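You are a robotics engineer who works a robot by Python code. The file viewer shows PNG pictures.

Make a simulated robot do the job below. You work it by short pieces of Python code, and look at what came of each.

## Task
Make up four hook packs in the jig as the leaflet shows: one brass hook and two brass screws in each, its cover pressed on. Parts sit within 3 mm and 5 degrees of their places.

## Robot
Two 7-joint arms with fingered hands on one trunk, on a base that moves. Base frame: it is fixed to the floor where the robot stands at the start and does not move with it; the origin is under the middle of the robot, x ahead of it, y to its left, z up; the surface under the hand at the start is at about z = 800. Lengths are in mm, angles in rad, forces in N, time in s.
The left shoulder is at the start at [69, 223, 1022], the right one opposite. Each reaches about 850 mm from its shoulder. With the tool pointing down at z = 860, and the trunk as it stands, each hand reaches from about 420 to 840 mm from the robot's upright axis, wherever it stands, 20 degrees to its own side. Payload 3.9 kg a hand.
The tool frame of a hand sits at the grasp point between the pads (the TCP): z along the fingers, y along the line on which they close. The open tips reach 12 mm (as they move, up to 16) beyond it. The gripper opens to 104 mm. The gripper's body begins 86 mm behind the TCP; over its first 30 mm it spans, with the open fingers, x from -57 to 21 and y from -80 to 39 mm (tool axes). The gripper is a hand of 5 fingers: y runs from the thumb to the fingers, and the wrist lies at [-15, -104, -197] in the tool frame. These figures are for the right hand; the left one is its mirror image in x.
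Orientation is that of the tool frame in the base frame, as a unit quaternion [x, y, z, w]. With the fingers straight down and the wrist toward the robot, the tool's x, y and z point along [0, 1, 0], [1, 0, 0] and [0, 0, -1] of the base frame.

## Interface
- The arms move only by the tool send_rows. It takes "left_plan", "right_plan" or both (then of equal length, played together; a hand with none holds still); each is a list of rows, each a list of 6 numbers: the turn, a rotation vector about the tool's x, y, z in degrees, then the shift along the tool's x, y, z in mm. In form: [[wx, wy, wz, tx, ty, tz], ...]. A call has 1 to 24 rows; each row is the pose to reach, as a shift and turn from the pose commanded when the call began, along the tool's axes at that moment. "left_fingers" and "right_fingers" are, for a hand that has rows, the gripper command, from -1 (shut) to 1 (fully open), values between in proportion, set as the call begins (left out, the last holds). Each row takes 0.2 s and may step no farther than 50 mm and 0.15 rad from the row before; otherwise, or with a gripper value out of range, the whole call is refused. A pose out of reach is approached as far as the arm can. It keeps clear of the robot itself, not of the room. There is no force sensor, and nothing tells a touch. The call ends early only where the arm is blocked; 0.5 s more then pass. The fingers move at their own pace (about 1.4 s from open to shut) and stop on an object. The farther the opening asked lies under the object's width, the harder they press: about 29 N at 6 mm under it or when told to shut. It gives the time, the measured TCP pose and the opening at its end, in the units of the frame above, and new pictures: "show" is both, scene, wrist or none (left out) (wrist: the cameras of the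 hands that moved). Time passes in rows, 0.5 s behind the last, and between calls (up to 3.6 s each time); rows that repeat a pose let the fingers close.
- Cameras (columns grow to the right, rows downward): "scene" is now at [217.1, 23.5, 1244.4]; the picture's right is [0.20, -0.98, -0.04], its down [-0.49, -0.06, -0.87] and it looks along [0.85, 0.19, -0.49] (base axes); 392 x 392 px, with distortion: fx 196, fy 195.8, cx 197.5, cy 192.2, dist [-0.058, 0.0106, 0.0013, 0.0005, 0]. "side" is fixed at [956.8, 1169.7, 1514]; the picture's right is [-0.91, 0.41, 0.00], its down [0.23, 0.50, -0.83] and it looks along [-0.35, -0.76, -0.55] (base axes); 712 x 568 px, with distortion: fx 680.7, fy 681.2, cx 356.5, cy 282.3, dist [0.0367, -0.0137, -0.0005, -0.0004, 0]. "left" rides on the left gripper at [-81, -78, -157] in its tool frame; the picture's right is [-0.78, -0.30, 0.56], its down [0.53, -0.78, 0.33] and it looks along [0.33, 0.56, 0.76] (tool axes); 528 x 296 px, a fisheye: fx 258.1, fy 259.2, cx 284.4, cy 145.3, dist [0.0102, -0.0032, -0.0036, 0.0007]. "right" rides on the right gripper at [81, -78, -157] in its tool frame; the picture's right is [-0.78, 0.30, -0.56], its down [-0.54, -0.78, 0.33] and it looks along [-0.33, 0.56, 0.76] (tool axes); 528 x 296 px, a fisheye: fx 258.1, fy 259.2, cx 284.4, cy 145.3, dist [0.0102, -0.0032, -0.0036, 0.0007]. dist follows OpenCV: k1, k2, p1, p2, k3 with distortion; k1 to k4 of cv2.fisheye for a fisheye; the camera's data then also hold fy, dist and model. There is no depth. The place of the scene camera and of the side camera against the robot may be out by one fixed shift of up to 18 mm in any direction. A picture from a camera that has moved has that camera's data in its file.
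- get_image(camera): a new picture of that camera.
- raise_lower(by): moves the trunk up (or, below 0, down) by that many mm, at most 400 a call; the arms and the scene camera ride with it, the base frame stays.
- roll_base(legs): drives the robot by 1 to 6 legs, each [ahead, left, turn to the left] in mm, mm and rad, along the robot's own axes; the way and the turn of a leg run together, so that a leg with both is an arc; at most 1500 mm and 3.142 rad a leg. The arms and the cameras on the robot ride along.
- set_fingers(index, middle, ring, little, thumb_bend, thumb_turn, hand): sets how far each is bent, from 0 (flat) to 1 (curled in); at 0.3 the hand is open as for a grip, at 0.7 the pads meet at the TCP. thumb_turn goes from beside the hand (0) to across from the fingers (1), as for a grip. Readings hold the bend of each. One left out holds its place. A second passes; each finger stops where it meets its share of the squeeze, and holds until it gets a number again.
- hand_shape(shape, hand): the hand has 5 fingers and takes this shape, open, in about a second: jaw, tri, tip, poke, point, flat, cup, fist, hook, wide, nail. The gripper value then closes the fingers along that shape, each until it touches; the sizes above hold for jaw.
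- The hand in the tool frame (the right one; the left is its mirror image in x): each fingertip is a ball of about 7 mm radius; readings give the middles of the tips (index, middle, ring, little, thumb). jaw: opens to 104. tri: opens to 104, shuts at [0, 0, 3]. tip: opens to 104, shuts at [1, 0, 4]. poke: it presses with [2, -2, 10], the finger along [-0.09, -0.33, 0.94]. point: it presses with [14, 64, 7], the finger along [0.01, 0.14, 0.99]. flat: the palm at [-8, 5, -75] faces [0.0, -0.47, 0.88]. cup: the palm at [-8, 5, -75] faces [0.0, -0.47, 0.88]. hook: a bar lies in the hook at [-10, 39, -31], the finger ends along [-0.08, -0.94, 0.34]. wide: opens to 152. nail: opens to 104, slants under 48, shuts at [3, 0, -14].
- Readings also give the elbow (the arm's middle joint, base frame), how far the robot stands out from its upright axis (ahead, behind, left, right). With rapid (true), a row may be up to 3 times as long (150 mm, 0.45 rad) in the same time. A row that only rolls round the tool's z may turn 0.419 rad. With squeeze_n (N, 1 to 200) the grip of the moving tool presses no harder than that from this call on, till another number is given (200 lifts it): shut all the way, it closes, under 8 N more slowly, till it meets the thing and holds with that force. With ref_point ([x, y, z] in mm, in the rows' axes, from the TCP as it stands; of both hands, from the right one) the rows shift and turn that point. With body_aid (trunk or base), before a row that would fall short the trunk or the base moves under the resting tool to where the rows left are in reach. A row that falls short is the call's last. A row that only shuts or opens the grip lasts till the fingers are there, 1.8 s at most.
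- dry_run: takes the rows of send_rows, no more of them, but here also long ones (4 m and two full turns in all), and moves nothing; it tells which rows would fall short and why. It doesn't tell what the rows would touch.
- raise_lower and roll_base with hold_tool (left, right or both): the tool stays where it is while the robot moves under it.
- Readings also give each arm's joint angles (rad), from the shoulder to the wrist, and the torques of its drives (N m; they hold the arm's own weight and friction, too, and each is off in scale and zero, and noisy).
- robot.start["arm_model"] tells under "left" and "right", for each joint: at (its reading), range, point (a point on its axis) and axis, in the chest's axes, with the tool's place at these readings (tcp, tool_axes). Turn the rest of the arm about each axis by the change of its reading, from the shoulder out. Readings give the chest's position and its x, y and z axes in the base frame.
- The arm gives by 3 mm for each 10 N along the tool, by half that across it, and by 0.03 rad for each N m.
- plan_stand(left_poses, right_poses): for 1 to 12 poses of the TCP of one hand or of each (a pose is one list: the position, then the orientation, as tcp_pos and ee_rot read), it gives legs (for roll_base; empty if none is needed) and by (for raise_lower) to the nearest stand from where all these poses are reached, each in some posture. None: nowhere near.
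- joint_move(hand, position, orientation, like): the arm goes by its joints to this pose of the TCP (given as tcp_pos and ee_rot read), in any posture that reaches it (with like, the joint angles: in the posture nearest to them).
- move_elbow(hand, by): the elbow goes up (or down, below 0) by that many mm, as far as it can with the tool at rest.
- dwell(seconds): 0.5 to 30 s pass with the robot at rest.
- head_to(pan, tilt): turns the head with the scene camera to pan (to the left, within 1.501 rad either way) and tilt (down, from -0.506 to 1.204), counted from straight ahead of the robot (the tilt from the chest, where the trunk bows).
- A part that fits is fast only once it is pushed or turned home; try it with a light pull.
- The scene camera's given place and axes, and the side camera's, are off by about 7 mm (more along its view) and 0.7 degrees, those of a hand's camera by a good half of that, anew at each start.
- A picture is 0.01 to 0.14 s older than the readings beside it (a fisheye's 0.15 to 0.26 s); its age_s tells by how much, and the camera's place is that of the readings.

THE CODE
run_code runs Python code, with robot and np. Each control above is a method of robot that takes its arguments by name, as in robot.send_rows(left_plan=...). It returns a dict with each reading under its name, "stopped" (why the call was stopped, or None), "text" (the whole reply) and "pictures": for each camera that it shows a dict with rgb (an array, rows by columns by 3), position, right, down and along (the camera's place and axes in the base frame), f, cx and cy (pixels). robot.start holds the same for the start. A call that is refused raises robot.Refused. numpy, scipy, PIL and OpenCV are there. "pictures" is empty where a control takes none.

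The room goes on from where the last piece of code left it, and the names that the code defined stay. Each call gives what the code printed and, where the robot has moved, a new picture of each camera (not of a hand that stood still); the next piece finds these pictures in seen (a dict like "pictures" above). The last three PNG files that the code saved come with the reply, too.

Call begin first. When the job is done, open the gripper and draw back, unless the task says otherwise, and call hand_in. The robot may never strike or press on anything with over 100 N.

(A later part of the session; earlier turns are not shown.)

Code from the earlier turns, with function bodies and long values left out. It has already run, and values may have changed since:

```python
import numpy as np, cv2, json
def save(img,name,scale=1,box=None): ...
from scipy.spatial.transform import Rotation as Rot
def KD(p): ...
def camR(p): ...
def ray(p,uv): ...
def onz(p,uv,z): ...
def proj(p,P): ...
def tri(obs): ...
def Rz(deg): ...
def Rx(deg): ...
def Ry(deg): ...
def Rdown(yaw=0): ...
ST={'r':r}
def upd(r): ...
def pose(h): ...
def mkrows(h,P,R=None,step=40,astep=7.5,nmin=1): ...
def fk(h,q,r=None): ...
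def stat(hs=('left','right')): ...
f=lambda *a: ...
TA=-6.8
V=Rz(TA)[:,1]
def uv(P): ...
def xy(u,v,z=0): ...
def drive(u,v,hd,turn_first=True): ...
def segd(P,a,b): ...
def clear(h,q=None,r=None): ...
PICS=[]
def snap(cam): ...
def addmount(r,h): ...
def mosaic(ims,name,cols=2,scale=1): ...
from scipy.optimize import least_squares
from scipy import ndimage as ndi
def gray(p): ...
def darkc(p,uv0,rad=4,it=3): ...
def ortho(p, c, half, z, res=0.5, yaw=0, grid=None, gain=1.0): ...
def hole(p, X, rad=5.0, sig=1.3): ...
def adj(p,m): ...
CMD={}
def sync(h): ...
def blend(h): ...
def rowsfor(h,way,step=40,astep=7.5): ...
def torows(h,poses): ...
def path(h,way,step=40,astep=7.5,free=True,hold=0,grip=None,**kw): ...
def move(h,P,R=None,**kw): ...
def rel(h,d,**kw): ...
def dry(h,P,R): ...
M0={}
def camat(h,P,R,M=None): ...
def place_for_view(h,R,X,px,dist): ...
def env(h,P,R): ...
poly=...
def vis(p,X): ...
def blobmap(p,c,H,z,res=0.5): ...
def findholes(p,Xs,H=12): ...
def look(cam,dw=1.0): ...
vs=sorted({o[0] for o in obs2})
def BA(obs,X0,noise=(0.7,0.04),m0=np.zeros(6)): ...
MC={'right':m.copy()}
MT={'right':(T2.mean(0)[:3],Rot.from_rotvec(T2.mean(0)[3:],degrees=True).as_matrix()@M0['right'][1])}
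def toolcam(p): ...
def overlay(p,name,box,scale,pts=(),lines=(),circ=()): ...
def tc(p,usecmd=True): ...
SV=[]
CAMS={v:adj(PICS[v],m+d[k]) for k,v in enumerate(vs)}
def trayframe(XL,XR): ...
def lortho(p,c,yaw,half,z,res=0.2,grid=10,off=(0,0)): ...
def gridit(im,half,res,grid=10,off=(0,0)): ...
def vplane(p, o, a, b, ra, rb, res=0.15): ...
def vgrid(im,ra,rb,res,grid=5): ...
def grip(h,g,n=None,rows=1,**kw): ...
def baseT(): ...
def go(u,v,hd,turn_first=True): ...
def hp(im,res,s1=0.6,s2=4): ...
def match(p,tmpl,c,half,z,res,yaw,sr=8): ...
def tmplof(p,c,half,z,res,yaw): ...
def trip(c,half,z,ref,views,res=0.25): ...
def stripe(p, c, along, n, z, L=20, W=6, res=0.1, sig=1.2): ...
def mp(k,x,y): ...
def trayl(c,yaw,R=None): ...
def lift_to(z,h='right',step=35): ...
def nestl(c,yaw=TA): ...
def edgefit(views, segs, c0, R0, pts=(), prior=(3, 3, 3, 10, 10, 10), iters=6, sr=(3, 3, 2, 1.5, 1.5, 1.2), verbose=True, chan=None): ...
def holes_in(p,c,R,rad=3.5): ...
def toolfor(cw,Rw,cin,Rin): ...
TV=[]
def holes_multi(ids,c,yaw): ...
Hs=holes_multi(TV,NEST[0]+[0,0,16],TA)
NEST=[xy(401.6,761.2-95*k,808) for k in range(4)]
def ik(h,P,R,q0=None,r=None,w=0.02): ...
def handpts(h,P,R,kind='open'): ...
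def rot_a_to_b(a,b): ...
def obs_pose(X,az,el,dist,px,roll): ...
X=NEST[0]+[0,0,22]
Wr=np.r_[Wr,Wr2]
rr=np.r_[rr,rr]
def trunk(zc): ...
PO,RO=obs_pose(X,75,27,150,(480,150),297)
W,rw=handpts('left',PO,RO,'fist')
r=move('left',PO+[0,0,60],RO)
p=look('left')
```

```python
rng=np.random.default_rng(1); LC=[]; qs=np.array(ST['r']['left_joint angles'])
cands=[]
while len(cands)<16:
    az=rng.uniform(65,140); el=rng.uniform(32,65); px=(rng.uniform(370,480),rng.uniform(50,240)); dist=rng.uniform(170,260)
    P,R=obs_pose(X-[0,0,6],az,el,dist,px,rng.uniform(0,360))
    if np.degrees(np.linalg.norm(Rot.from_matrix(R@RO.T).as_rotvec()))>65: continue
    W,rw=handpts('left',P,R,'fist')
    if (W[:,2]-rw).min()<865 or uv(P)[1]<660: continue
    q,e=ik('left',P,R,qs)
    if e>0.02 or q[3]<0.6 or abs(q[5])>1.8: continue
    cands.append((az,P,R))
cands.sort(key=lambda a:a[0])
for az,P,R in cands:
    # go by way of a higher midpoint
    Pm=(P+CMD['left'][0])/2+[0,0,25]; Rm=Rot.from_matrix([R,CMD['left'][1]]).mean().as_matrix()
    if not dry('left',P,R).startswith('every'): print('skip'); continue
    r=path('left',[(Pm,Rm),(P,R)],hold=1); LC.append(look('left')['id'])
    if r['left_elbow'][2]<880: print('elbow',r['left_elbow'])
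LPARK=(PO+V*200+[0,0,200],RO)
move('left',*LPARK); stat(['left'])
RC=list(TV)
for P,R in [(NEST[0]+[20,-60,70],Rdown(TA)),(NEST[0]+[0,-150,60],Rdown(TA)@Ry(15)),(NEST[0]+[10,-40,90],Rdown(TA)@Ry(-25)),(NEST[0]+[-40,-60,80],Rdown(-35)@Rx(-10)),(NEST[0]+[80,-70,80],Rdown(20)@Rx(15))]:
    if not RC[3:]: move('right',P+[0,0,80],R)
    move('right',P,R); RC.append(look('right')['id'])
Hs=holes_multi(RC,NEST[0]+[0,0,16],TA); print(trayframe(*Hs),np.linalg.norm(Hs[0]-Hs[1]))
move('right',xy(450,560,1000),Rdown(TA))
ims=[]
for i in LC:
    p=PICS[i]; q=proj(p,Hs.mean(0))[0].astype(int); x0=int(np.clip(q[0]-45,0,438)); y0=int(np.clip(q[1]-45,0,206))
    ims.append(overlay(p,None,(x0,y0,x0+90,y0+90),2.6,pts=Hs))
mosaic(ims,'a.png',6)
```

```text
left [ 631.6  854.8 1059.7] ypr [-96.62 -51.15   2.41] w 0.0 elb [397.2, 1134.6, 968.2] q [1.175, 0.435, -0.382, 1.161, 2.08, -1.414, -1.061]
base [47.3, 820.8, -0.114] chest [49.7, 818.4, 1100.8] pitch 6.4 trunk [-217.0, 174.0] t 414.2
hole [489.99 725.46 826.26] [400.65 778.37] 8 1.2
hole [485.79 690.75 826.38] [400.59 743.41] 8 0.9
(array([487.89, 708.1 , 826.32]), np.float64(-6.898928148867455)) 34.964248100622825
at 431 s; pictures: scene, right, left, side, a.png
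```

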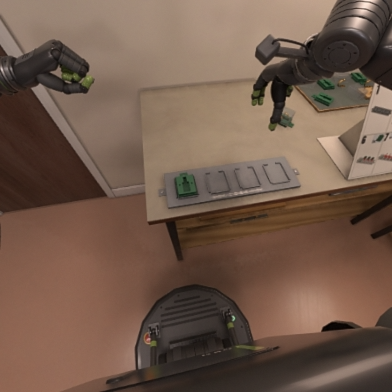

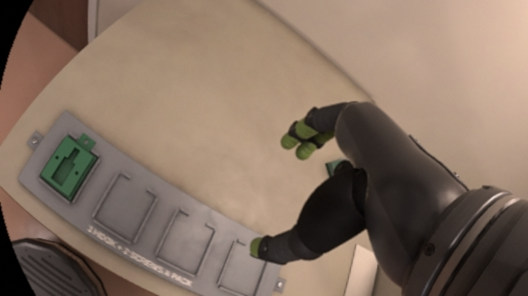

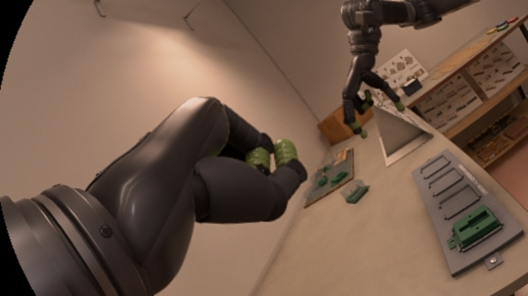

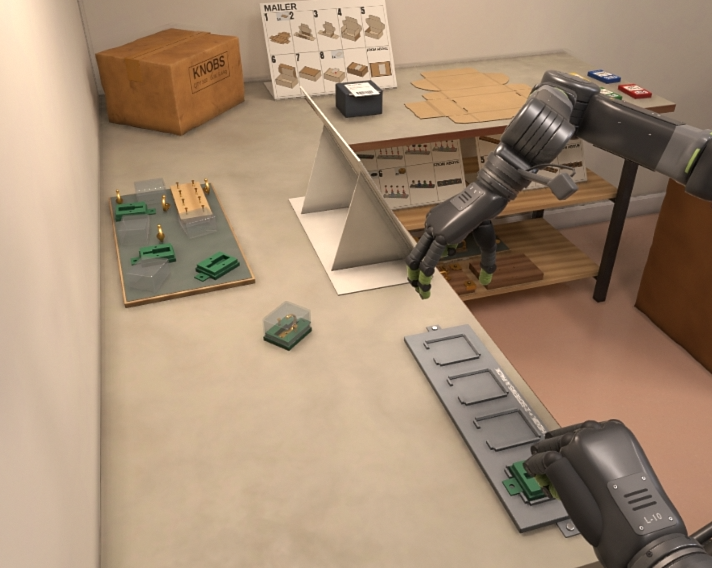

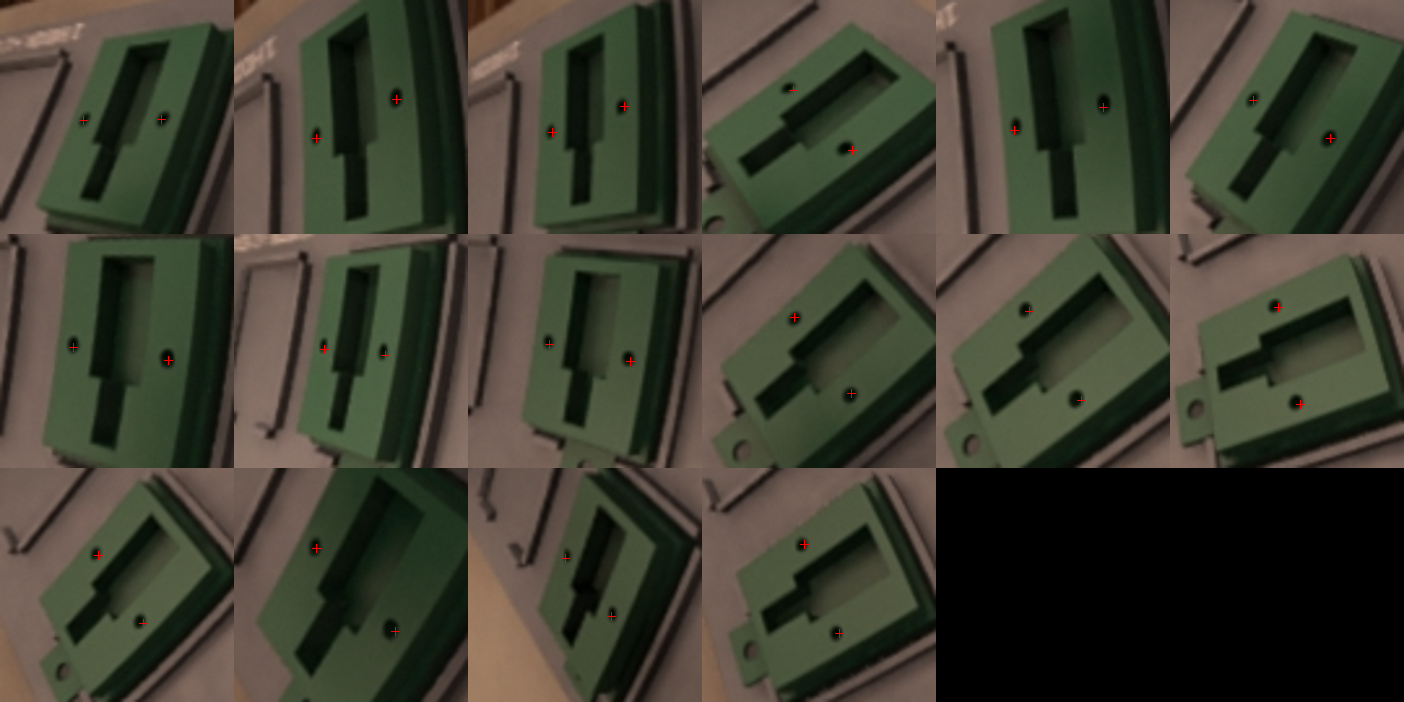

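```python
NEST=[xy(401.6,761.2-95*k,810) for k in range(4)]
def spot(p,uv0,rad=3,sig=1.5):
    g=np.log(p['rgb'][:,:,1].astype(float)+10); gs=ndi.gaussian_filter(g,sig)-ndi.gaussian_filter(g,2.2*sig)
    yy,xx=np.mgrid[:g.shape[0],:g.shape[1]]; v,u=np.unravel_index(np.argmin(np.where((xx-uv0[0])**2+(yy-uv0[1])**2<=rad**2,gs,9)),g.shape)
    gl=p['rgb'][:,:,1].astype(float); r2=(xx-u)**2+(yy-v)**2; bg=np.percentile(gl[(r2>9)&(r2<=30)],60); lo=gl[r2<=2].min()
    w=np.clip(bg-gl-0.35*(bg-lo),0,None)*(r2<=14)
    return np.array([(w*xx).sum(),(w*yy).sum()])/w.sum(),(bg-lo)/bg
obL=[(i,j,spot(PICS[i],proj(PICS[i],Hs[j])[0])[0]) for i in LC for j in range(2)]
def f(x):
    m=x[:6]; X=Hs+x[6:9]; d=x[9:].reshape(-1,3); e=[]
    for k,i in enumerate(LC):
        p=adj(PICS[i],m+np.r_[d[k],0,0,0]); e+=list(((proj(p,X)-np.array([o[2] for o in obL if o[0]==i]))/0.2).ravel())
    return np.r_[e,m/np.array([4,4,10,.4,.4,.4]),x[6:9]/0.5,d.ravel()/0.65]
so=least_squares(f,np.zeros(9+3*len(LC)),loss='soft_l1',f_scale=2); sd=np.sqrt(np.diag(np.linalg.inv(so.jac.T@so.jac)))
print(so.x[:9],sd[:9],np.sqrt((so.fun[:64]**2).mean())*0.2,so.x[9:].reshape(-1,3).std(0))
MC['left']=so.x[:6].copy(); T2=[]
for k,i in enumerate(LC):
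    pt=adj(PICS[i],MC['left']); P2,R2=PICS[i]['tool']['left']
    T2.append(np.r_[R2.T@(pt['position']-P2),Rot.from_matrix(R2.T@camR(pt)@M0['left'][1].T).as_rotvec(degrees=True)])
T2=np.array(T2); print(T2.mean(0),T2.std(0))
MT['left']=(T2.mean(0)[:3],Rot.from_rotvec(T2.mean(0)[3:],degrees=True).as_matrix()@M0['left'][1])
TRAY={0:(np.r_[Hs.mean(0)[:2],826.2],trayframe(*Hs)[1])}
# hook survey
HV=[tc(PICS[i]) for i in SV]
ims=[]
for cx,cy in [(815,-138),(777,-275),(672,-323),(868,-347)]:
    for k in (1,2): ims.append(gridit(ortho(HV[k],(cx,cy),(22,35),814,0.2),(22,35),0.2,10,(cx,cy)))
mosaic(ims,'a.png',4)
```

```text
[ 1.36 -0.3  -1.86 -0.42 -0.33  0.06  0.57  0.38 -0.51] [0.8  0.7  0.48 0.12 0.16 0.18 0.38 0.34 0.46] 0.05653732187412785 [0.49 0.46 0.31]
[ -83.57  -79.74 -157.28    0.08    0.35   -0.2 ] [0.88 0.7  0.92 0.09 0.1  0.05]
at 431 s; pictures: a.png
```

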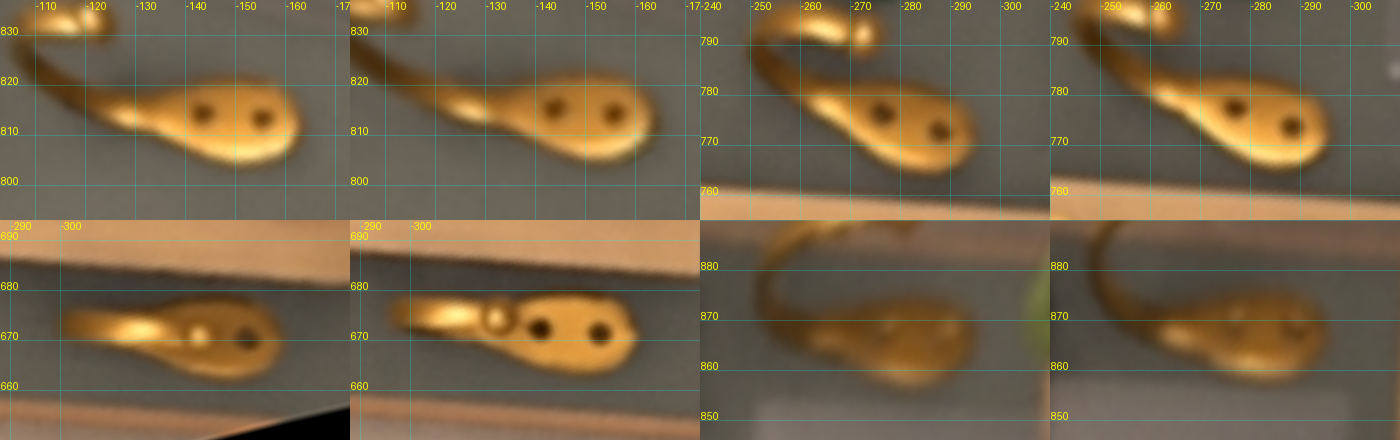

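```python
def fake(u,v,hd,zc=1100):
    pitch=np.interp(zc,[1029,1100,1153,1254],[12.1,6.4,3.4,0.3]); fx=np.interp(zc,[1029,1100,1153,1254],[29,3.5,-15,-28])
    B=Rz(TA+hd); r=dict(ST['r']); r['chest axes']=(B@Ry(pitch)).T; r['chest position']=xy(u,v,zc)+B@[fx,0,0]; return r
Pt=NEST[0]+[0,0,40]
for u,v,hd,zc in [(-50,820,0,1100),(-50,820,0,1270),(-110,820,0,1270),(-50,900,-20,1270),(-50,950,-30,1270),(-50,1000,-40,1270),(-50,950,-30,1100),(-50,1050,-30,1270)]:
    r=fake(u,v,hd,zc); out=[]
    for q0 in ([1.3,0.6,-1.8,1.6,0.6,-1.5,2.4],[1.3,0.6,-1.8,1.6,-2.5,1.5,-0.7]):
        q,e=ik('right',Pt,Rdown(TA-90),q0,r); out.append((q,round(e,2)))
    print(u,v,hd,zc,out)
```

```text
-50 820 0 1100 [(array([ 2.07, -0.04, -2.23,  1.54,  1.91, -1.6 ,  2.9 ]), np.float64(0.0)), (array([ 1.81,  0.1 , -1.89,  1.54, -1.53,  1.91, -0.18]), np.float64(0.0))]
-50 820 0 1270 [(array([ 1.14,  0.04, -1.66,  1.14,  0.96, -1.91,  2.73]), np.float64(0.0)), (array([ 1.14,  0.04, -1.66,  1.14, -2.18,  1.91, -0.41]), np.float64(0.0))]
-110 820 0 1270 [(array([ 1.16, -0.1 , -1.61,  0.77,  0.89, -1.8 ,  2.5 ]), np.float64(0.0)), (array([ 1.17, -0.1 , -1.63,  0.77, -2.23,  1.8 , -0.64]), np.float64(0.0))]
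-50 900 -20 1270 [(array([ 1.14, -0.18, -1.69,  0.95,  0.82, -1.79,  2.43]), np.float64(0.0)), (array([ 1.15, -0.18, -1.71,  0.95, -2.3 ,  1.78, -0.71]), np.float64(0.0))]
-50 950 -30 1270 [(array([ 1.15, -0.28, -1.72,  0.81,  0.78, -1.69,  2.26]), np.float64(0.0)), (array([ 1.16, -0.29, -1.74,  0.81, -2.34,  1.68, -0.87]), np.float64(0.0))]
-50 1000 -40 1270 [(array([ 1.08, -0.3 , -1.57,  0.82,  0.55, -1.61,  2.08]), np.float64(0.16)), (array([ 1.08, -0.3 , -1.57,  0.82, -2.59,  1.61, -1.06]), np.float64(0.16))]
-50 950 -30 1100 [(array([ 1.7 , -0.17, -1.75,  1.27,  1.24, -1.91,  2.45]), np.float64(0.0)), (array([ 1.7 , -0.17, -1.76,  1.27, -1.9 ,  1.91, -0.69]), np.float64(0.0))]
-50 1050 -30 1270 [(array([ 1.2 , -0.07, -1.72,  0.9 ,  0.79, -1.6 ,  2.18]), np.float64(0.0)), (array([ 1.21, -0.08, -1.74,  0.9 , -2.33,  1.6 , -0.96]), np.float64(0.0))]
at 431 s; pictures: none, as the robot has not moved
```

```python
for u,dv,hd,zc in [(60,400,-45,1270),(60,450,-55,1270),(40,400,-55,1270),(60,420,-65,1270),(0,330,-45,1270),(60,400,-55,1150)]:
    r=fake(u,761+dv,hd,zc); out=[]
    for z in (30,100,330):
        q,e=ik('right',NEST[0]+[0,0,z],Rdown(TA-90),[1.3,0.6,-1.8,1.6,0.6,-1.3,2.0],r); out.append((q,round(e,2)))
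    print(u,dv,hd,zc,out)
```

```text
60 400 -45 1270 [(array([ 1.19,  0.08, -1.76,  1.17,  0.7 , -1.51,  2.08]), np.float64(0.0)), (array([ 1.31,  0.14, -1.72,  1.33,  0.78, -1.64,  2.07]), np.float64(0.0)), (array([ 1.71,  0.18, -1.55,  1.44,  1.1 , -1.91,  1.93]), np.float64(0.0))]
60 450 -55 1270 [(array([ 1.19, -0.13, -1.76,  0.82,  0.7 , -1.33,  1.84]), np.float64(0.0)), (array([ 1.31, -0.06, -1.71,  1.02,  0.77, -1.47,  1.84]), np.float64(0.0)), (array([ 1.69, -0.01, -1.52,  1.15,  1.01, -1.77,  1.69]), np.float64(0.0))]
40 400 -55 1270 [(array([ 1.17, -0.22, -1.76,  0.81,  0.69, -1.39,  1.89]), np.float64(0.0)), (array([ 1.29, -0.16, -1.71,  1.01,  0.76, -1.53,  1.9 ]), np.float64(0.0)), (array([ 1.69, -0.11, -1.51,  1.14,  1.02, -1.82,  1.76]), np.float64(0.0))]
60 420 -65 1270 [(array([ 1.06, -0.3 , -1.57,  0.77,  0.45, -1.34,  1.72]), np.float64(0.1)), (array([ 1.25, -0.3 , -1.67,  0.86,  0.68, -1.46,  1.75]), np.float64(0.0)), (array([ 1.69, -0.26, -1.5 ,  1.02,  0.99, -1.73,  1.63]), np.float64(0.0))]
0 330 -45 1270 [(array([ 1.16, -0.2 , -1.75,  0.86,  0.7 , -1.52,  2.05]), np.float64(0.0)), (array([ 1.28, -0.14, -1.7 ,  1.05,  0.78, -1.66,  2.06]), np.float64(0.0)), (array([ 1.72, -0.1 , -1.56,  1.18,  1.12, -1.91,  1.95]), np.float64(0.0))]
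60 400 -55 1150 [(array([ 1.44, -0.04, -1.67,  1.28,  0.81, -1.68,  1.96]), np.float64(0.0)), (array([ 1.56, -0.03, -1.6 ,  1.34,  0.91, -1.77,  1.93]), np.float64(0.0)), (array([ 2.02, -0.07, -1.5 ,  1.15,  1.26, -1.91,  1.7 ]), np.float64(0.0))]
at 431 s; pictures: none, as the robot has not moved
```

```python
ALLV=[CAMS[v] for v in vs]+[tc(PICS[i]) for i in SV]
def handmask():
    M=np.zeros((296,528),np.uint8); cv2.fillPoly(M,[poly.astype(np.int32)],255); M=cv2.dilate(M,np.ones((7,7),np.uint8))
    M[PICS[1]['rgb'].sum(2)<25]=255
    return cv2.dilate(M,np.ones((5,5),np.uint8))
HM=handmask()
def stack(views,c,half,z,res,yaw=0,med=False):
    st=[]
    for p in views:
        im=ortho(p,c,half,z,res,yaw).astype(np.float32); q=dict(p); q['rgb']=np.dstack([255-HM]*3); mk=ortho(q,c,half,z,res,yaw)[:,:,0]>250
        im[~mk]=np.nan; st.append(im)
    import warnings; warnings.simplefilter('ignore')
    return np.nan_to_num(np.nanmedian(st,0) if med else np.nanmean(st,0))
im=stack([tc(PICS[i]) for i in SV]+[CAMS[v] for v in (59,60,61)],(790,-165),(135,250),848,0.36)
save(gridit(np.clip((im-40)*2.0,0,255),(135,250),0.36,20,(790,-165)),'a.png')
im=stack([tc(PICS[i]) for i in SV]+[CAMS[v] for v in (59,60,61)],(790,-165),(135,250),812.5,0.36)
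save(gridit(np.clip((im-40)*2.0,0,255),(135,250),0.36,20,(790,-165)),'b.png')
```

```text
at 431 s; pictures: a.png, b.png
```

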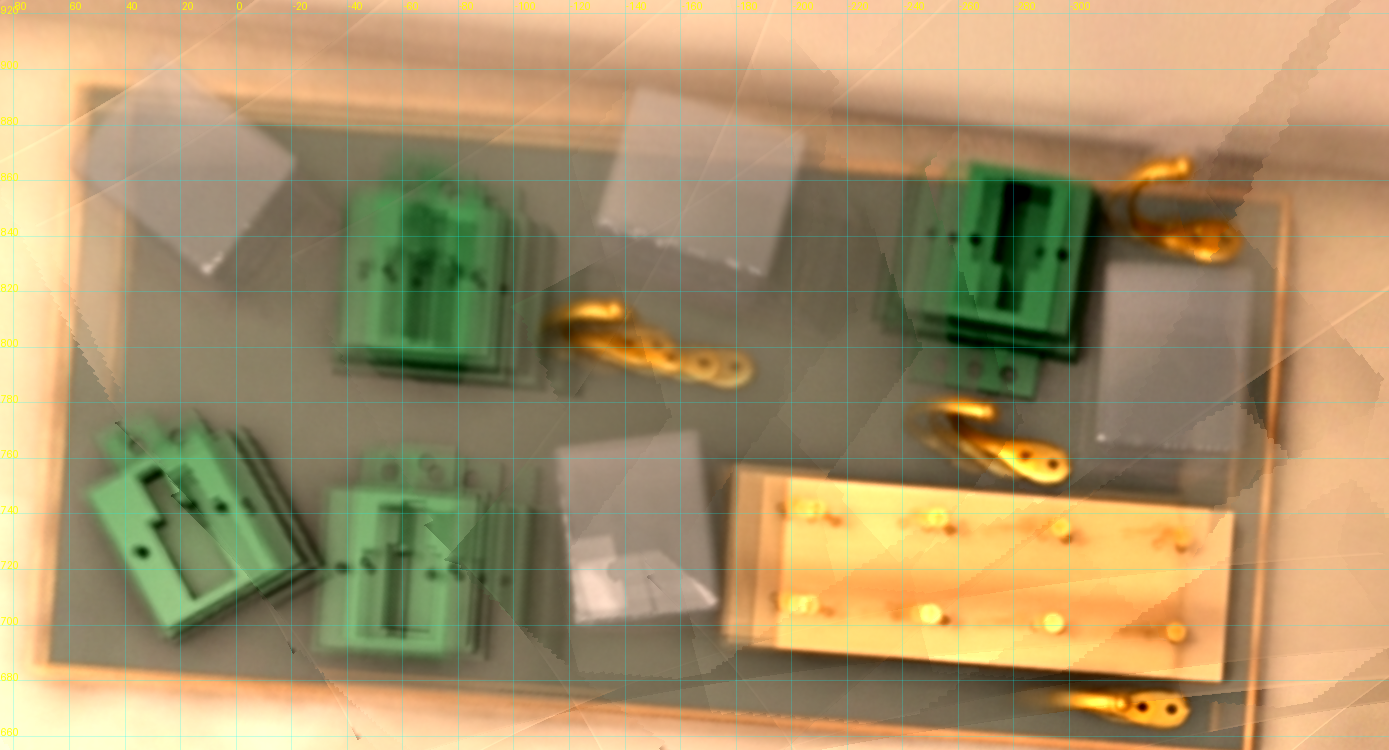

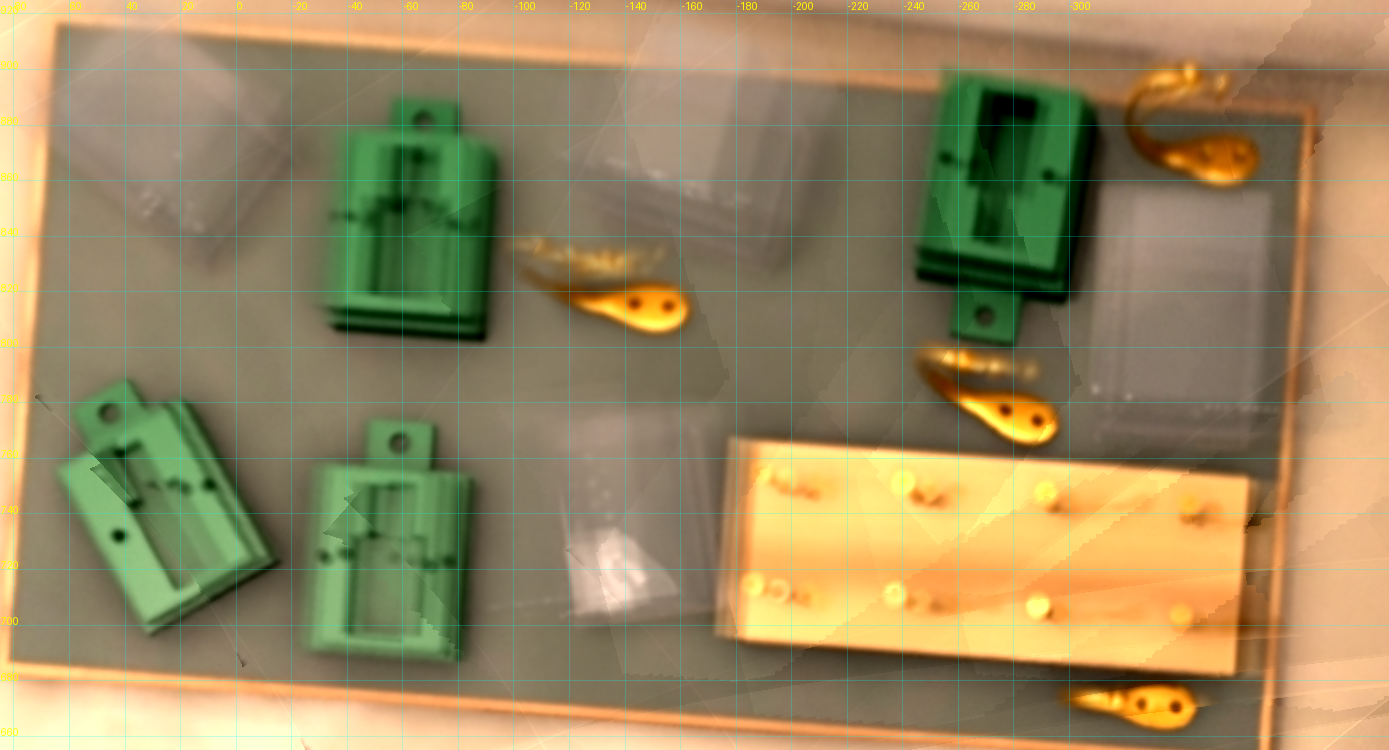

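```python
PO,RO=obs_pose(NEST[0]+[0,0,20],75,27,150,(475,150),297)
upd(robot.hand_shape(shape='tip',hand='right')); grip('right',-0.7)
path('left',[(PO+[0,0,60]+V*30,RO),(PO+[0,0,30]+V*30,RO)])
Pq=NEST[0]+[0,0,85]
path('right',[(Pq+[0,-60,60],Rdown(TA)),(Pq,None)])
ims=[]
def prof(name):
    p=tc(look('left')); P,R=CMD['right']; r=ST['r']; print(name,r['right_gripper_width'],r['right_fingertips'])
    im=vplane(p,P,R[:,1],-R[:,2],(-65,65),(-25,75),0.2); ims.append(vgrid(im*1.3,(-65,65),(-25,75),0.2,10))
prof('tip16'); grip('right',-0.92); prof('tip4')
upd(robot.hand_shape(shape='nail',hand='right')); grip('right',-0.7); prof('nail16')
upd(robot.hand_shape(shape='tri',hand='right')); grip('right',0.15); prof('tri60')
mosaic(ims,'a.png',2)
```

```text
tip16 15.0 [[1.2, 15.0, 3.9], [-9.0, -2.8, -46.9], [-25.5, -6.9, -54.3], [-36.0, -7.2, -60.9], [0.2, -15.3, 3.1]]
tip4 3.0 [[0.9, 8.7, 4.3], [-8.8, -3.8, -47.5], [-25.5, -6.9, -54.3], [-37.7, -8.6, -60.9], [-0.1, -9.4, 3.5]]
nail16 15.9 [[2.5, 14.9, -14.4], [-8.8, -3.8, -47.5], [-24.5, -6.8, -55.9], [-36.7, -8.1, -61.1], [1.9, -16.2, -15.0]]
tri60 59.3 [[9.0, 37.0, 3.8], [-9.4, 37.3, 4.2], [-24.5, -6.8, -55.9], [-35.5, -7.5, -61.1], [-0.1, -38.6, 3.2]]
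at 451 s; pictures: scene, right, left, side, a.png
```

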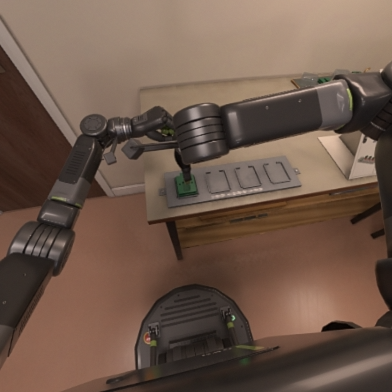

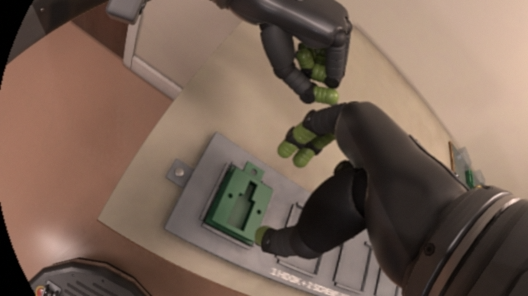

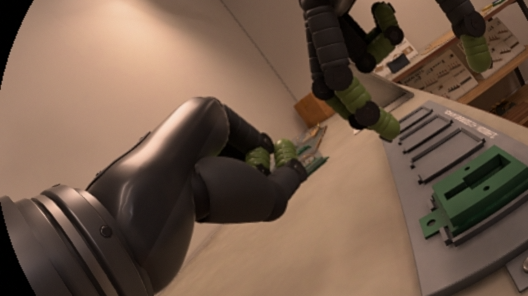

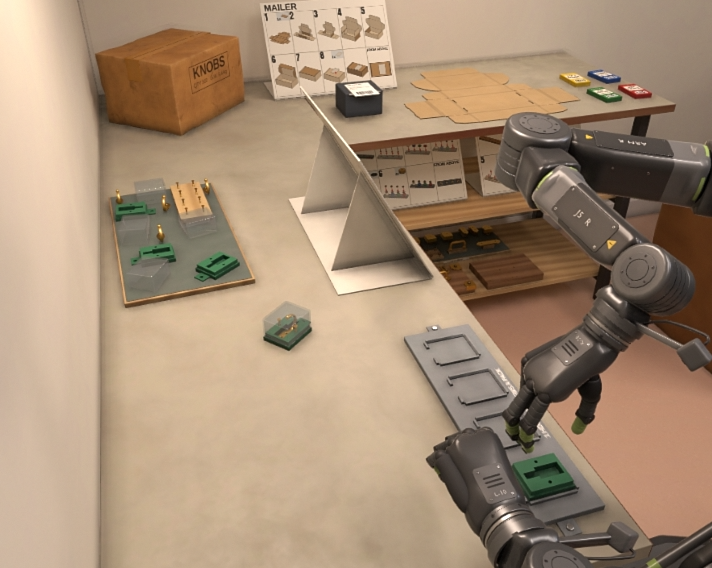

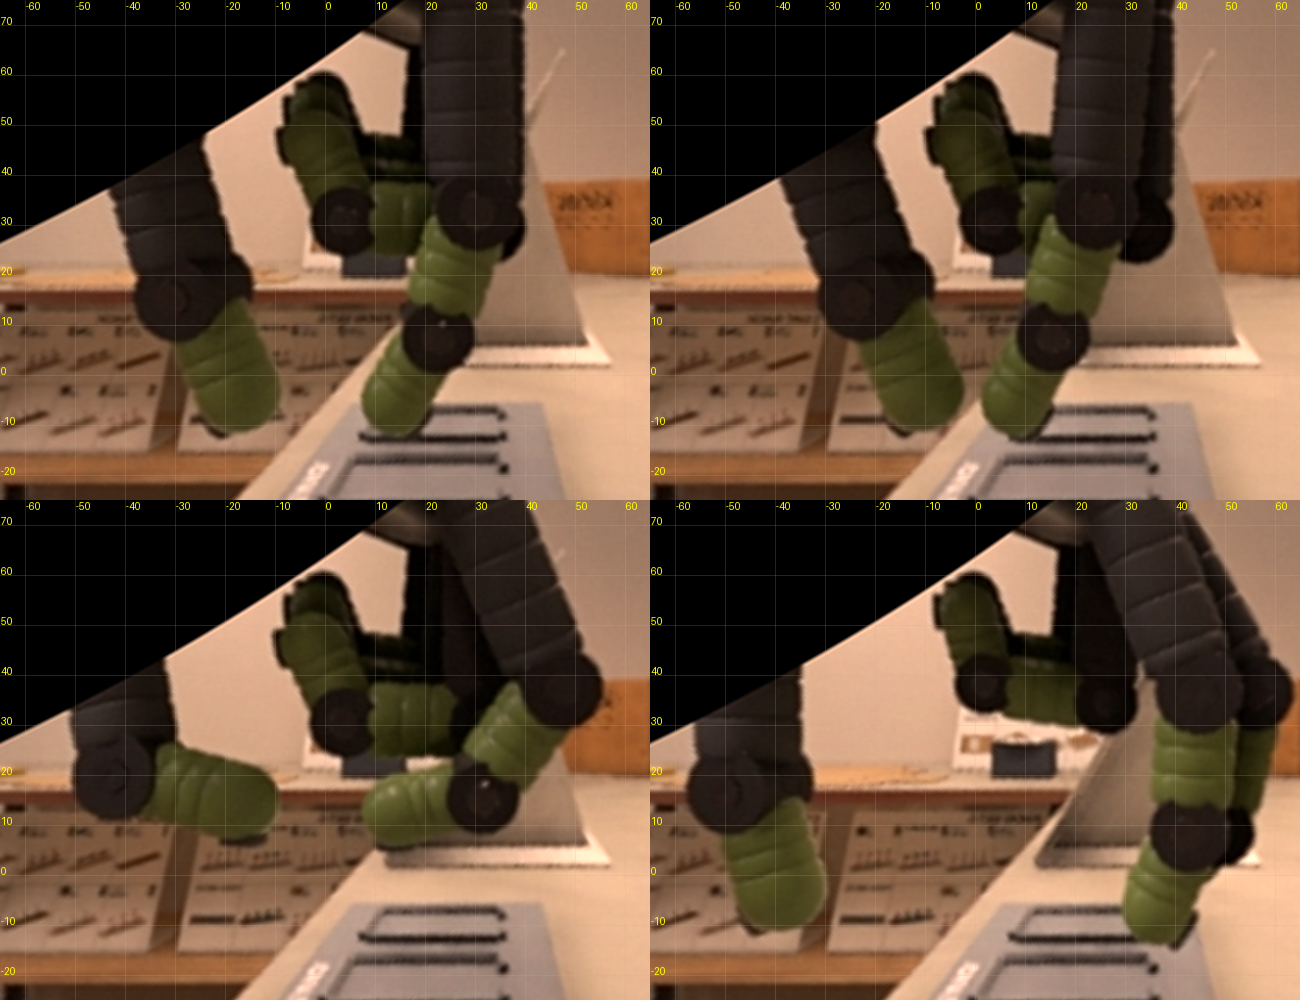

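```python
def brel(P,R):
    b,B=baseT(); return B.T@(np.array(P)-b),B.T@R
def bworld(P,R):
    b,B=baseT(); return B@np.array(P,float)+b,B@R
LPARK_REL=brel(*LPARK); LPARK_DZ=LPARK[0][2]-1100; print(LPARK_REL[0])
def park_left():
    P,R=bworld(*LPARK_REL); P[2]=ST['r']['chest position'][2]+LPARK_DZ
    Pc,Rc=CMD['left']
    if np.linalg.norm(P-Pc)>30: path('left',[(Pc+(P-Pc)*[0.25,0.25,0.5],Rc),(P,R)])
def to_pick(v=120,hd=30):
    # empty or loaded right hand goes up first
    if CMD['right'][0][2]<930: lift_to(930,step=20)
    park_left()
    zc=ST['r']['chest position'][2]
    P,R=bworld([540,-200,zc-110],Rdown(-10)); move('right',P,R)
    if zc<1240: trunk(1270)
    assert CMD['right'][0][2]>1130
    go(85,v,hd,turn_first=True)
upd(robot.hand_shape(shape='tip',hand='right')); grip('right',-0.74)
to_pick(100); stat()
HK={1:(np.array([814.5,-143.5]),85.),2:(np.array([776.5,-276.3]),72.),3:(np.array([672.,-326.]),86.),4:(np.array([869.,-338.]),87.)}
o=np.r_[HK[1][0],812]; HV1=[]
move('right',[760,-120,1050],Rdown(-5))
for P,R in [(o+[20,-95,75],Rdown(-5)),(o+[0,-40,72],Rdown(-5)@Rx(12)),(o+[-20,-150,85],Rdown(-5)@Ry(12))]:
    ev=env('right',P,R); move('right',P,R); HV1.append(look('right')['id']); print(ev,clear('right'))
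ims=[]
for i in HV1:
    p=tc(PICS[i]); q=proj(p,o+[0,10,12])[0].astype(int); ims.append(overlay(p,None,(q[0]-45,q[1]-45,q[0]+45,q[1]+45),5)); print(q-45)
mosaic(ims,'a.png',3)
```

```text
[ 576.44   99.44 1061.34]
left [ 584.5  407.8 1229.5] ypr [-66.2  -50.89   2.13] w 0.0 elb [258.7, 479.4, 1147.2] q [1.119, 0.227, -0.08, 0.948, 1.751, -1.623, -1.105]
right [ 669.6  118.3 1159.3] ypr [13.32  0.    0.  ] w 12.6 elb [507.9, -190.4, 1233.6] q [1.393, 0.691, -1.044, 1.758, 0.904, -1.698, 1.018]
base [91.4, 87.4, 0.41] chest [68.3, 73.6, 1270.6] pitch 0.2 trunk [-385.0, 7.0] t 467.8
[213. -10.  74.] [141. 125. 270.]
[231.   7.  59.] [119. 115. 289.]
[199.  23.  85.] [199. 169. 258.]
[ 94 126]
[162 124]
[77 89]
at 477 s; pictures: scene, right, left, side, a.png
```

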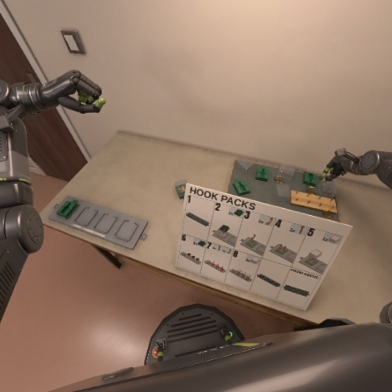

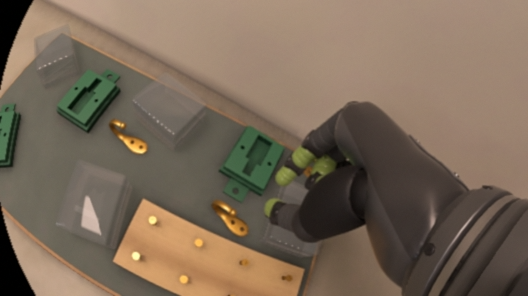

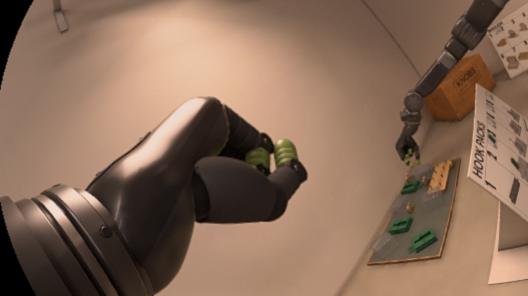

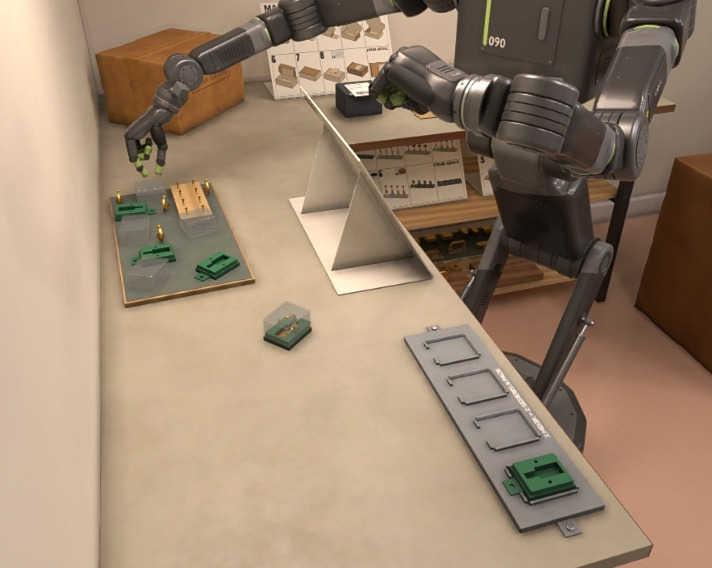

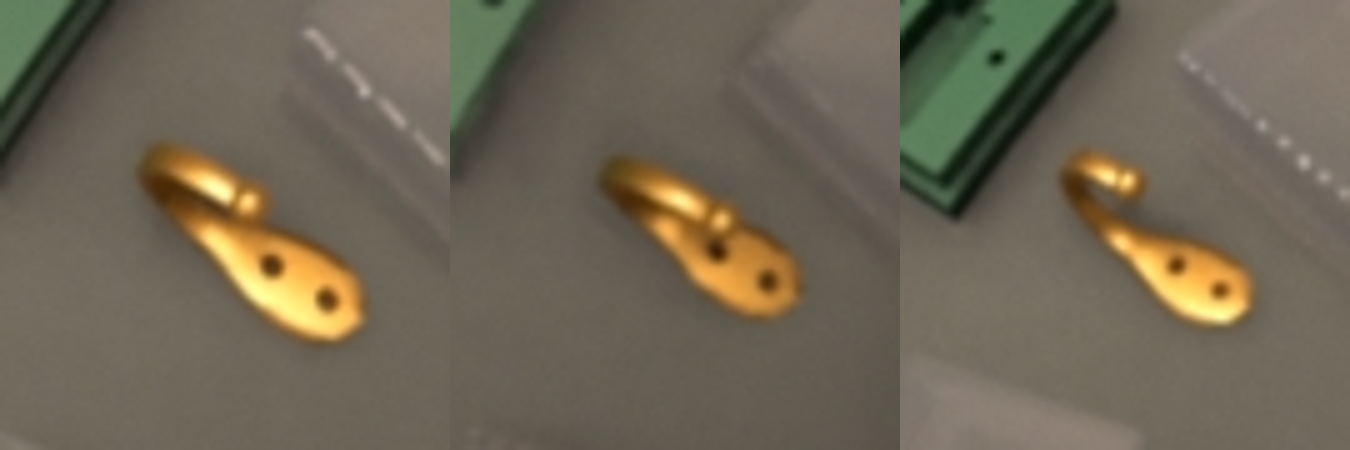

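```python
offs=[(94,126),(162,124),(77,89)]; HP=[tc(PICS[i]) for i in HV1]
mp=lambda k,x,y:(HP[k],np.array([offs[k][0]+(x%450)/5-0.5,offs[k][1]+y/5-0.5]))
def rs(o,sig=1.2): return (o[0],spot(o[0],o[1],2,sig)[0])
ha,e=tri([rs(mp(0,271,265)),rs(mp(1,717,251)),rs(mp(2,1177,265))]); print(ha,e)
hb,e=tri([rs(mp(0,327,300)),rs(mp(1,768,281)),rs(mp(2,1220,290))]); print(hb,e)
bl,e=tri([mp(0,250,203),mp(1,720,218),mp(2,1129,182)]); print(bl,e)
dd=ha-hb; hy=np.degrees(np.arctan2(dd[1],dd[0])); print(hy,np.linalg.norm(dd),(bl-ha)@Rz(hy))
ims=[]
for p in [tc(PICS[SV[2]]),tc(PICS[SV[1]]),HP[2],CAMS[46]]:
    ims.append(vgrid(vplane(p,[*ha[:2],812],Rz(hy)[:,0],[0,0,1],(-25,40),(-10,40),0.12),(-25,40),(-10,40),0.12))
ims.append(vgrid(vplane(HP[0],[*ha[:2],814.5],Rz(hy)[:,0],Rz(hy)[:,1],(-25,40),(-25,25),0.12),(-25,40),(-25,25),0.12))
ims.append(vgrid(vplane(HP[1],[*ha[:2],840],Rz(hy)[:,0],Rz(hy)[:,1],(-25,40),(-25,25),0.12),(-25,40),(-25,25),0.12))
mosaic(ims,'a.png',2)
```

```text
[ 816.29 -143.2   813.24] [array([ 0.6, -0.6]), array([-0.1,  0.2]), array([-0.3,  0.4])]
[ 814.96 -155.42  813.79] [array([ 0.5, -0.4]), array([-0.2,  0.1]), array([-0.3,  0.3])]
[ 816.37 -135.81  843.11] [array([ 0.3, -0.7]), array([-0.2,  0.4]), array([-0.1,  0.2])]
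83.80941813413976 12.305885756046212 [ 7.35  0.71 29.87]
at 477 s; pictures: a.png
```

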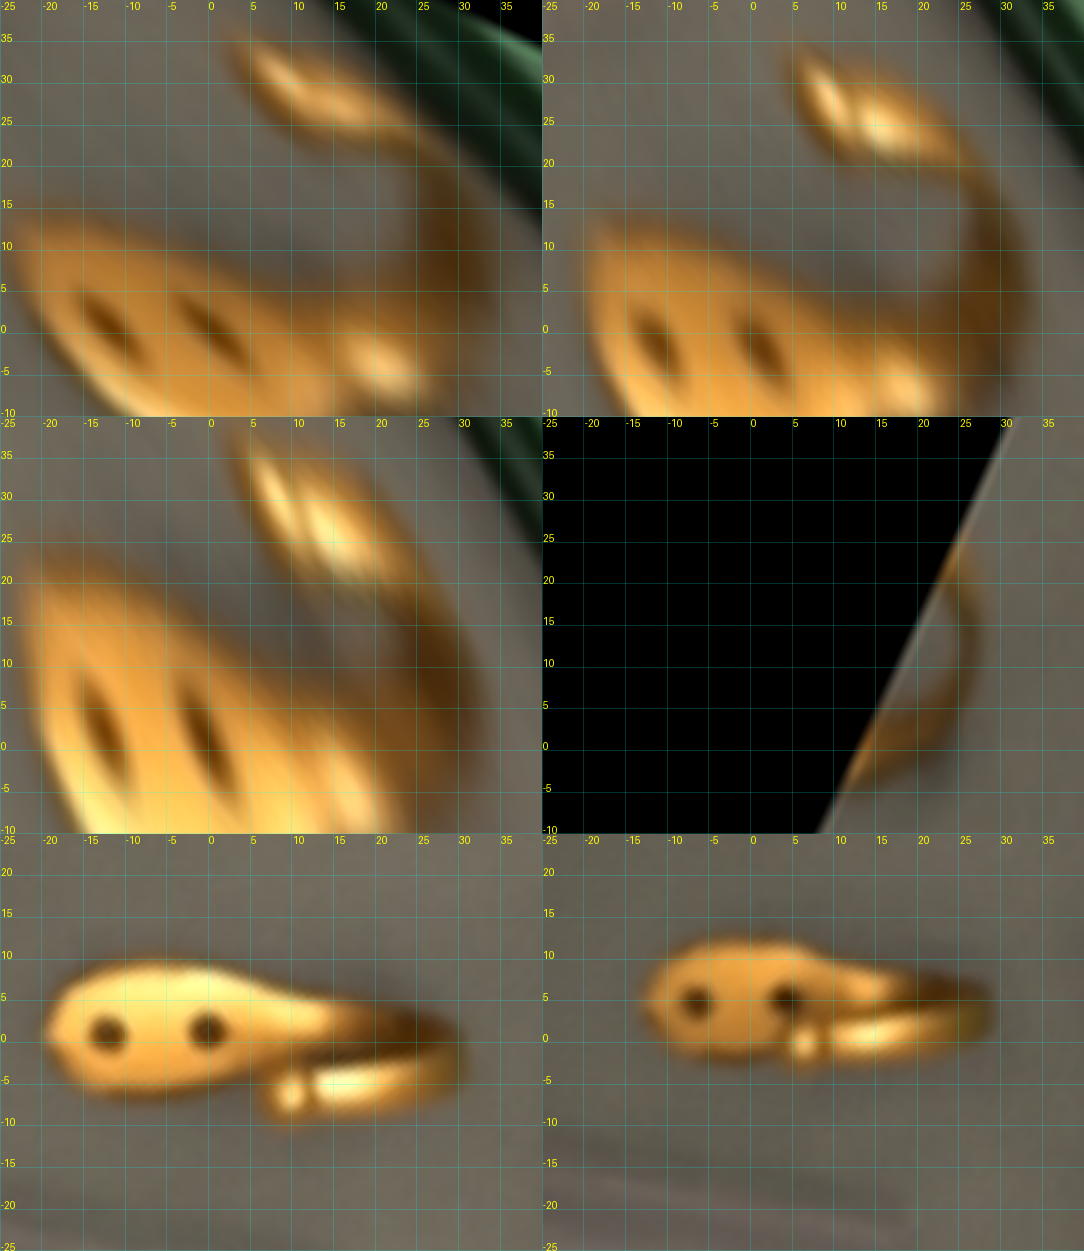

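```python
HPROF=np.array([(7.3,30),(10,29),(15,28.4),(20,26.3),(24,22),(26.5,17),(27.3,12),(26,7),(22,3.5),(17,2),(10,1.5)])
def hookl(o,R):
    T=lambda L:np.array(L,float)@R.T+o
    pl=[(-19.6,0),(-17,4.5),(-13,7),(-6,7.7),(0,7.2),(6,4.7),(12,3.2)]
    L=[T([(x,y,1.2) for x,y in pl]),T([(x,-y,1.2) for x,y in pl]),T([(x,2.9,z) for x,z in HPROF[1:]]),T([(x,-2.9,z) for x,z in HPROF[1:]])]
    return L,T([(0,0,2),(-12.1,0,2),(7.3,0,30)])
def enhance(p,g=1.0):
    q=dict(p); q['rgb']=np.clip(255*(p['rgb']/255.)**0.75*g,0,255).astype(np.uint8); return q
o=np.array([815.8,-143.3,812]); Rh=Rz(84.5)
G=o+Rh@[15,0,28.3]; Rg=Rdown(84.5-90); Pg=G+[0,0,3.4]
path('right',[(Pg+[-15,-20,50],Rg),(Pg+[0,0,25],None)],step=20); print(clear('right'))
p=tc(look('right')); L,H=hookl(o,Rh); overlay(enhance(p),'a.png',(220,130,330,240),8,pts=H,lines=L);
for k in range(2): print(onz(p,spot(p,proj(p,H[k])[0],2.5,1.2)[0],814)[0]-H[k])
```

```text
[104.  89. 237.]
[-0.13  0.95  0.  ]
[1.31 0.51 0.  ]
at 480 s; pictures: scene, right, side, a.png
```

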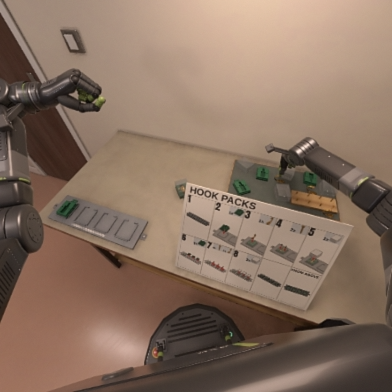

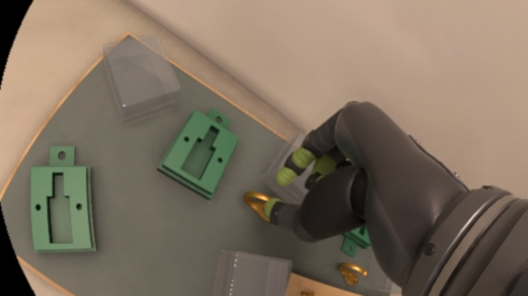

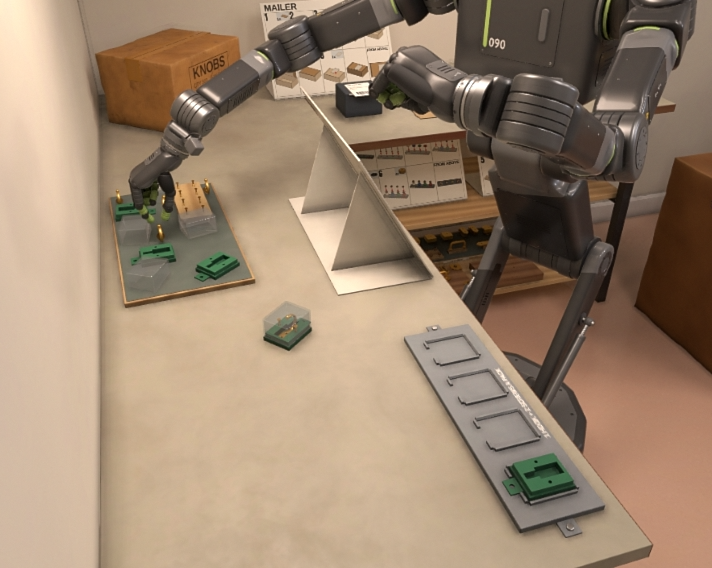

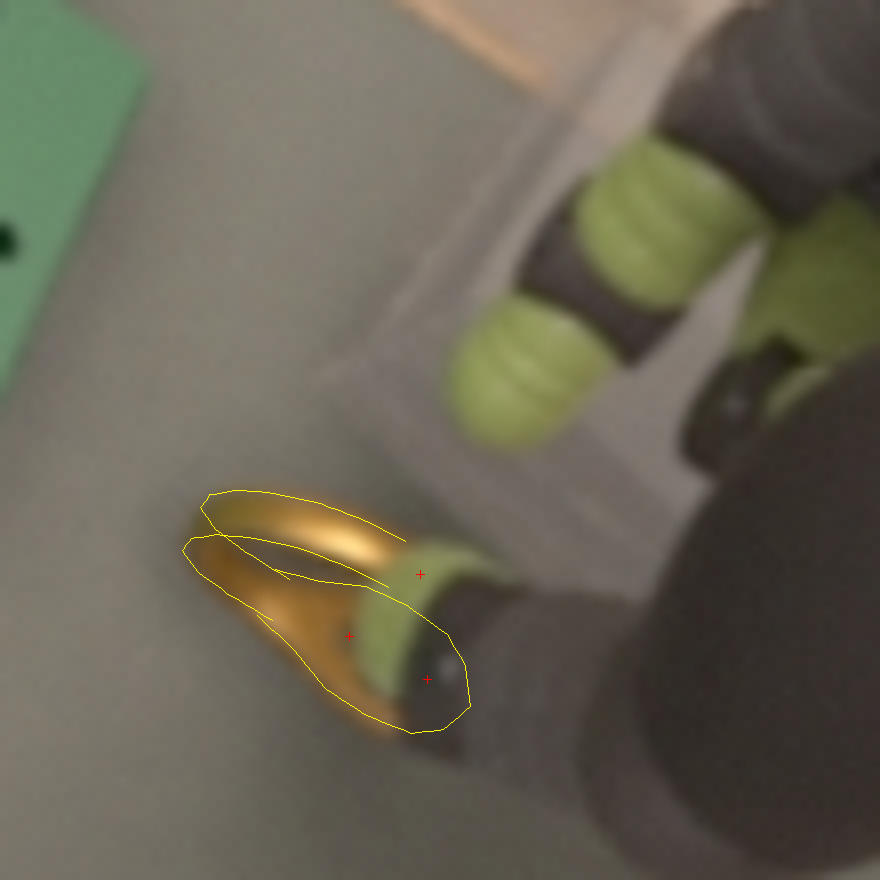

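```python
print(ST['r']['right_elbow'])
r=upd(robot.move_elbow(hand='right',by=80)); print(r['right_elbow'],clear('right'),pose('right')[0]-CMD['right'][0])
r=rel('right',[0,0,-25],step=7); print(clear('right'),pose('right')[0]-CMD['right'][0])
p0_=look('right'); p=tc(p0_); overlay(enhance(p),'a.png',(220,130,330,240),8,pts=H,lines=L);
save(snap('side')['rgb'],'b.png',9,(120,180,200,260))
```

```text
[448.7, -268.9, 1140.6]
[478.1, -259.9, 1217.1] [172. 150. 237.] [0.6  0.13 0.43]
[159. 138. 236.] [-0.   -0.97  1.63]
at 484 s; pictures: scene, right, side, a.png, b.png
```

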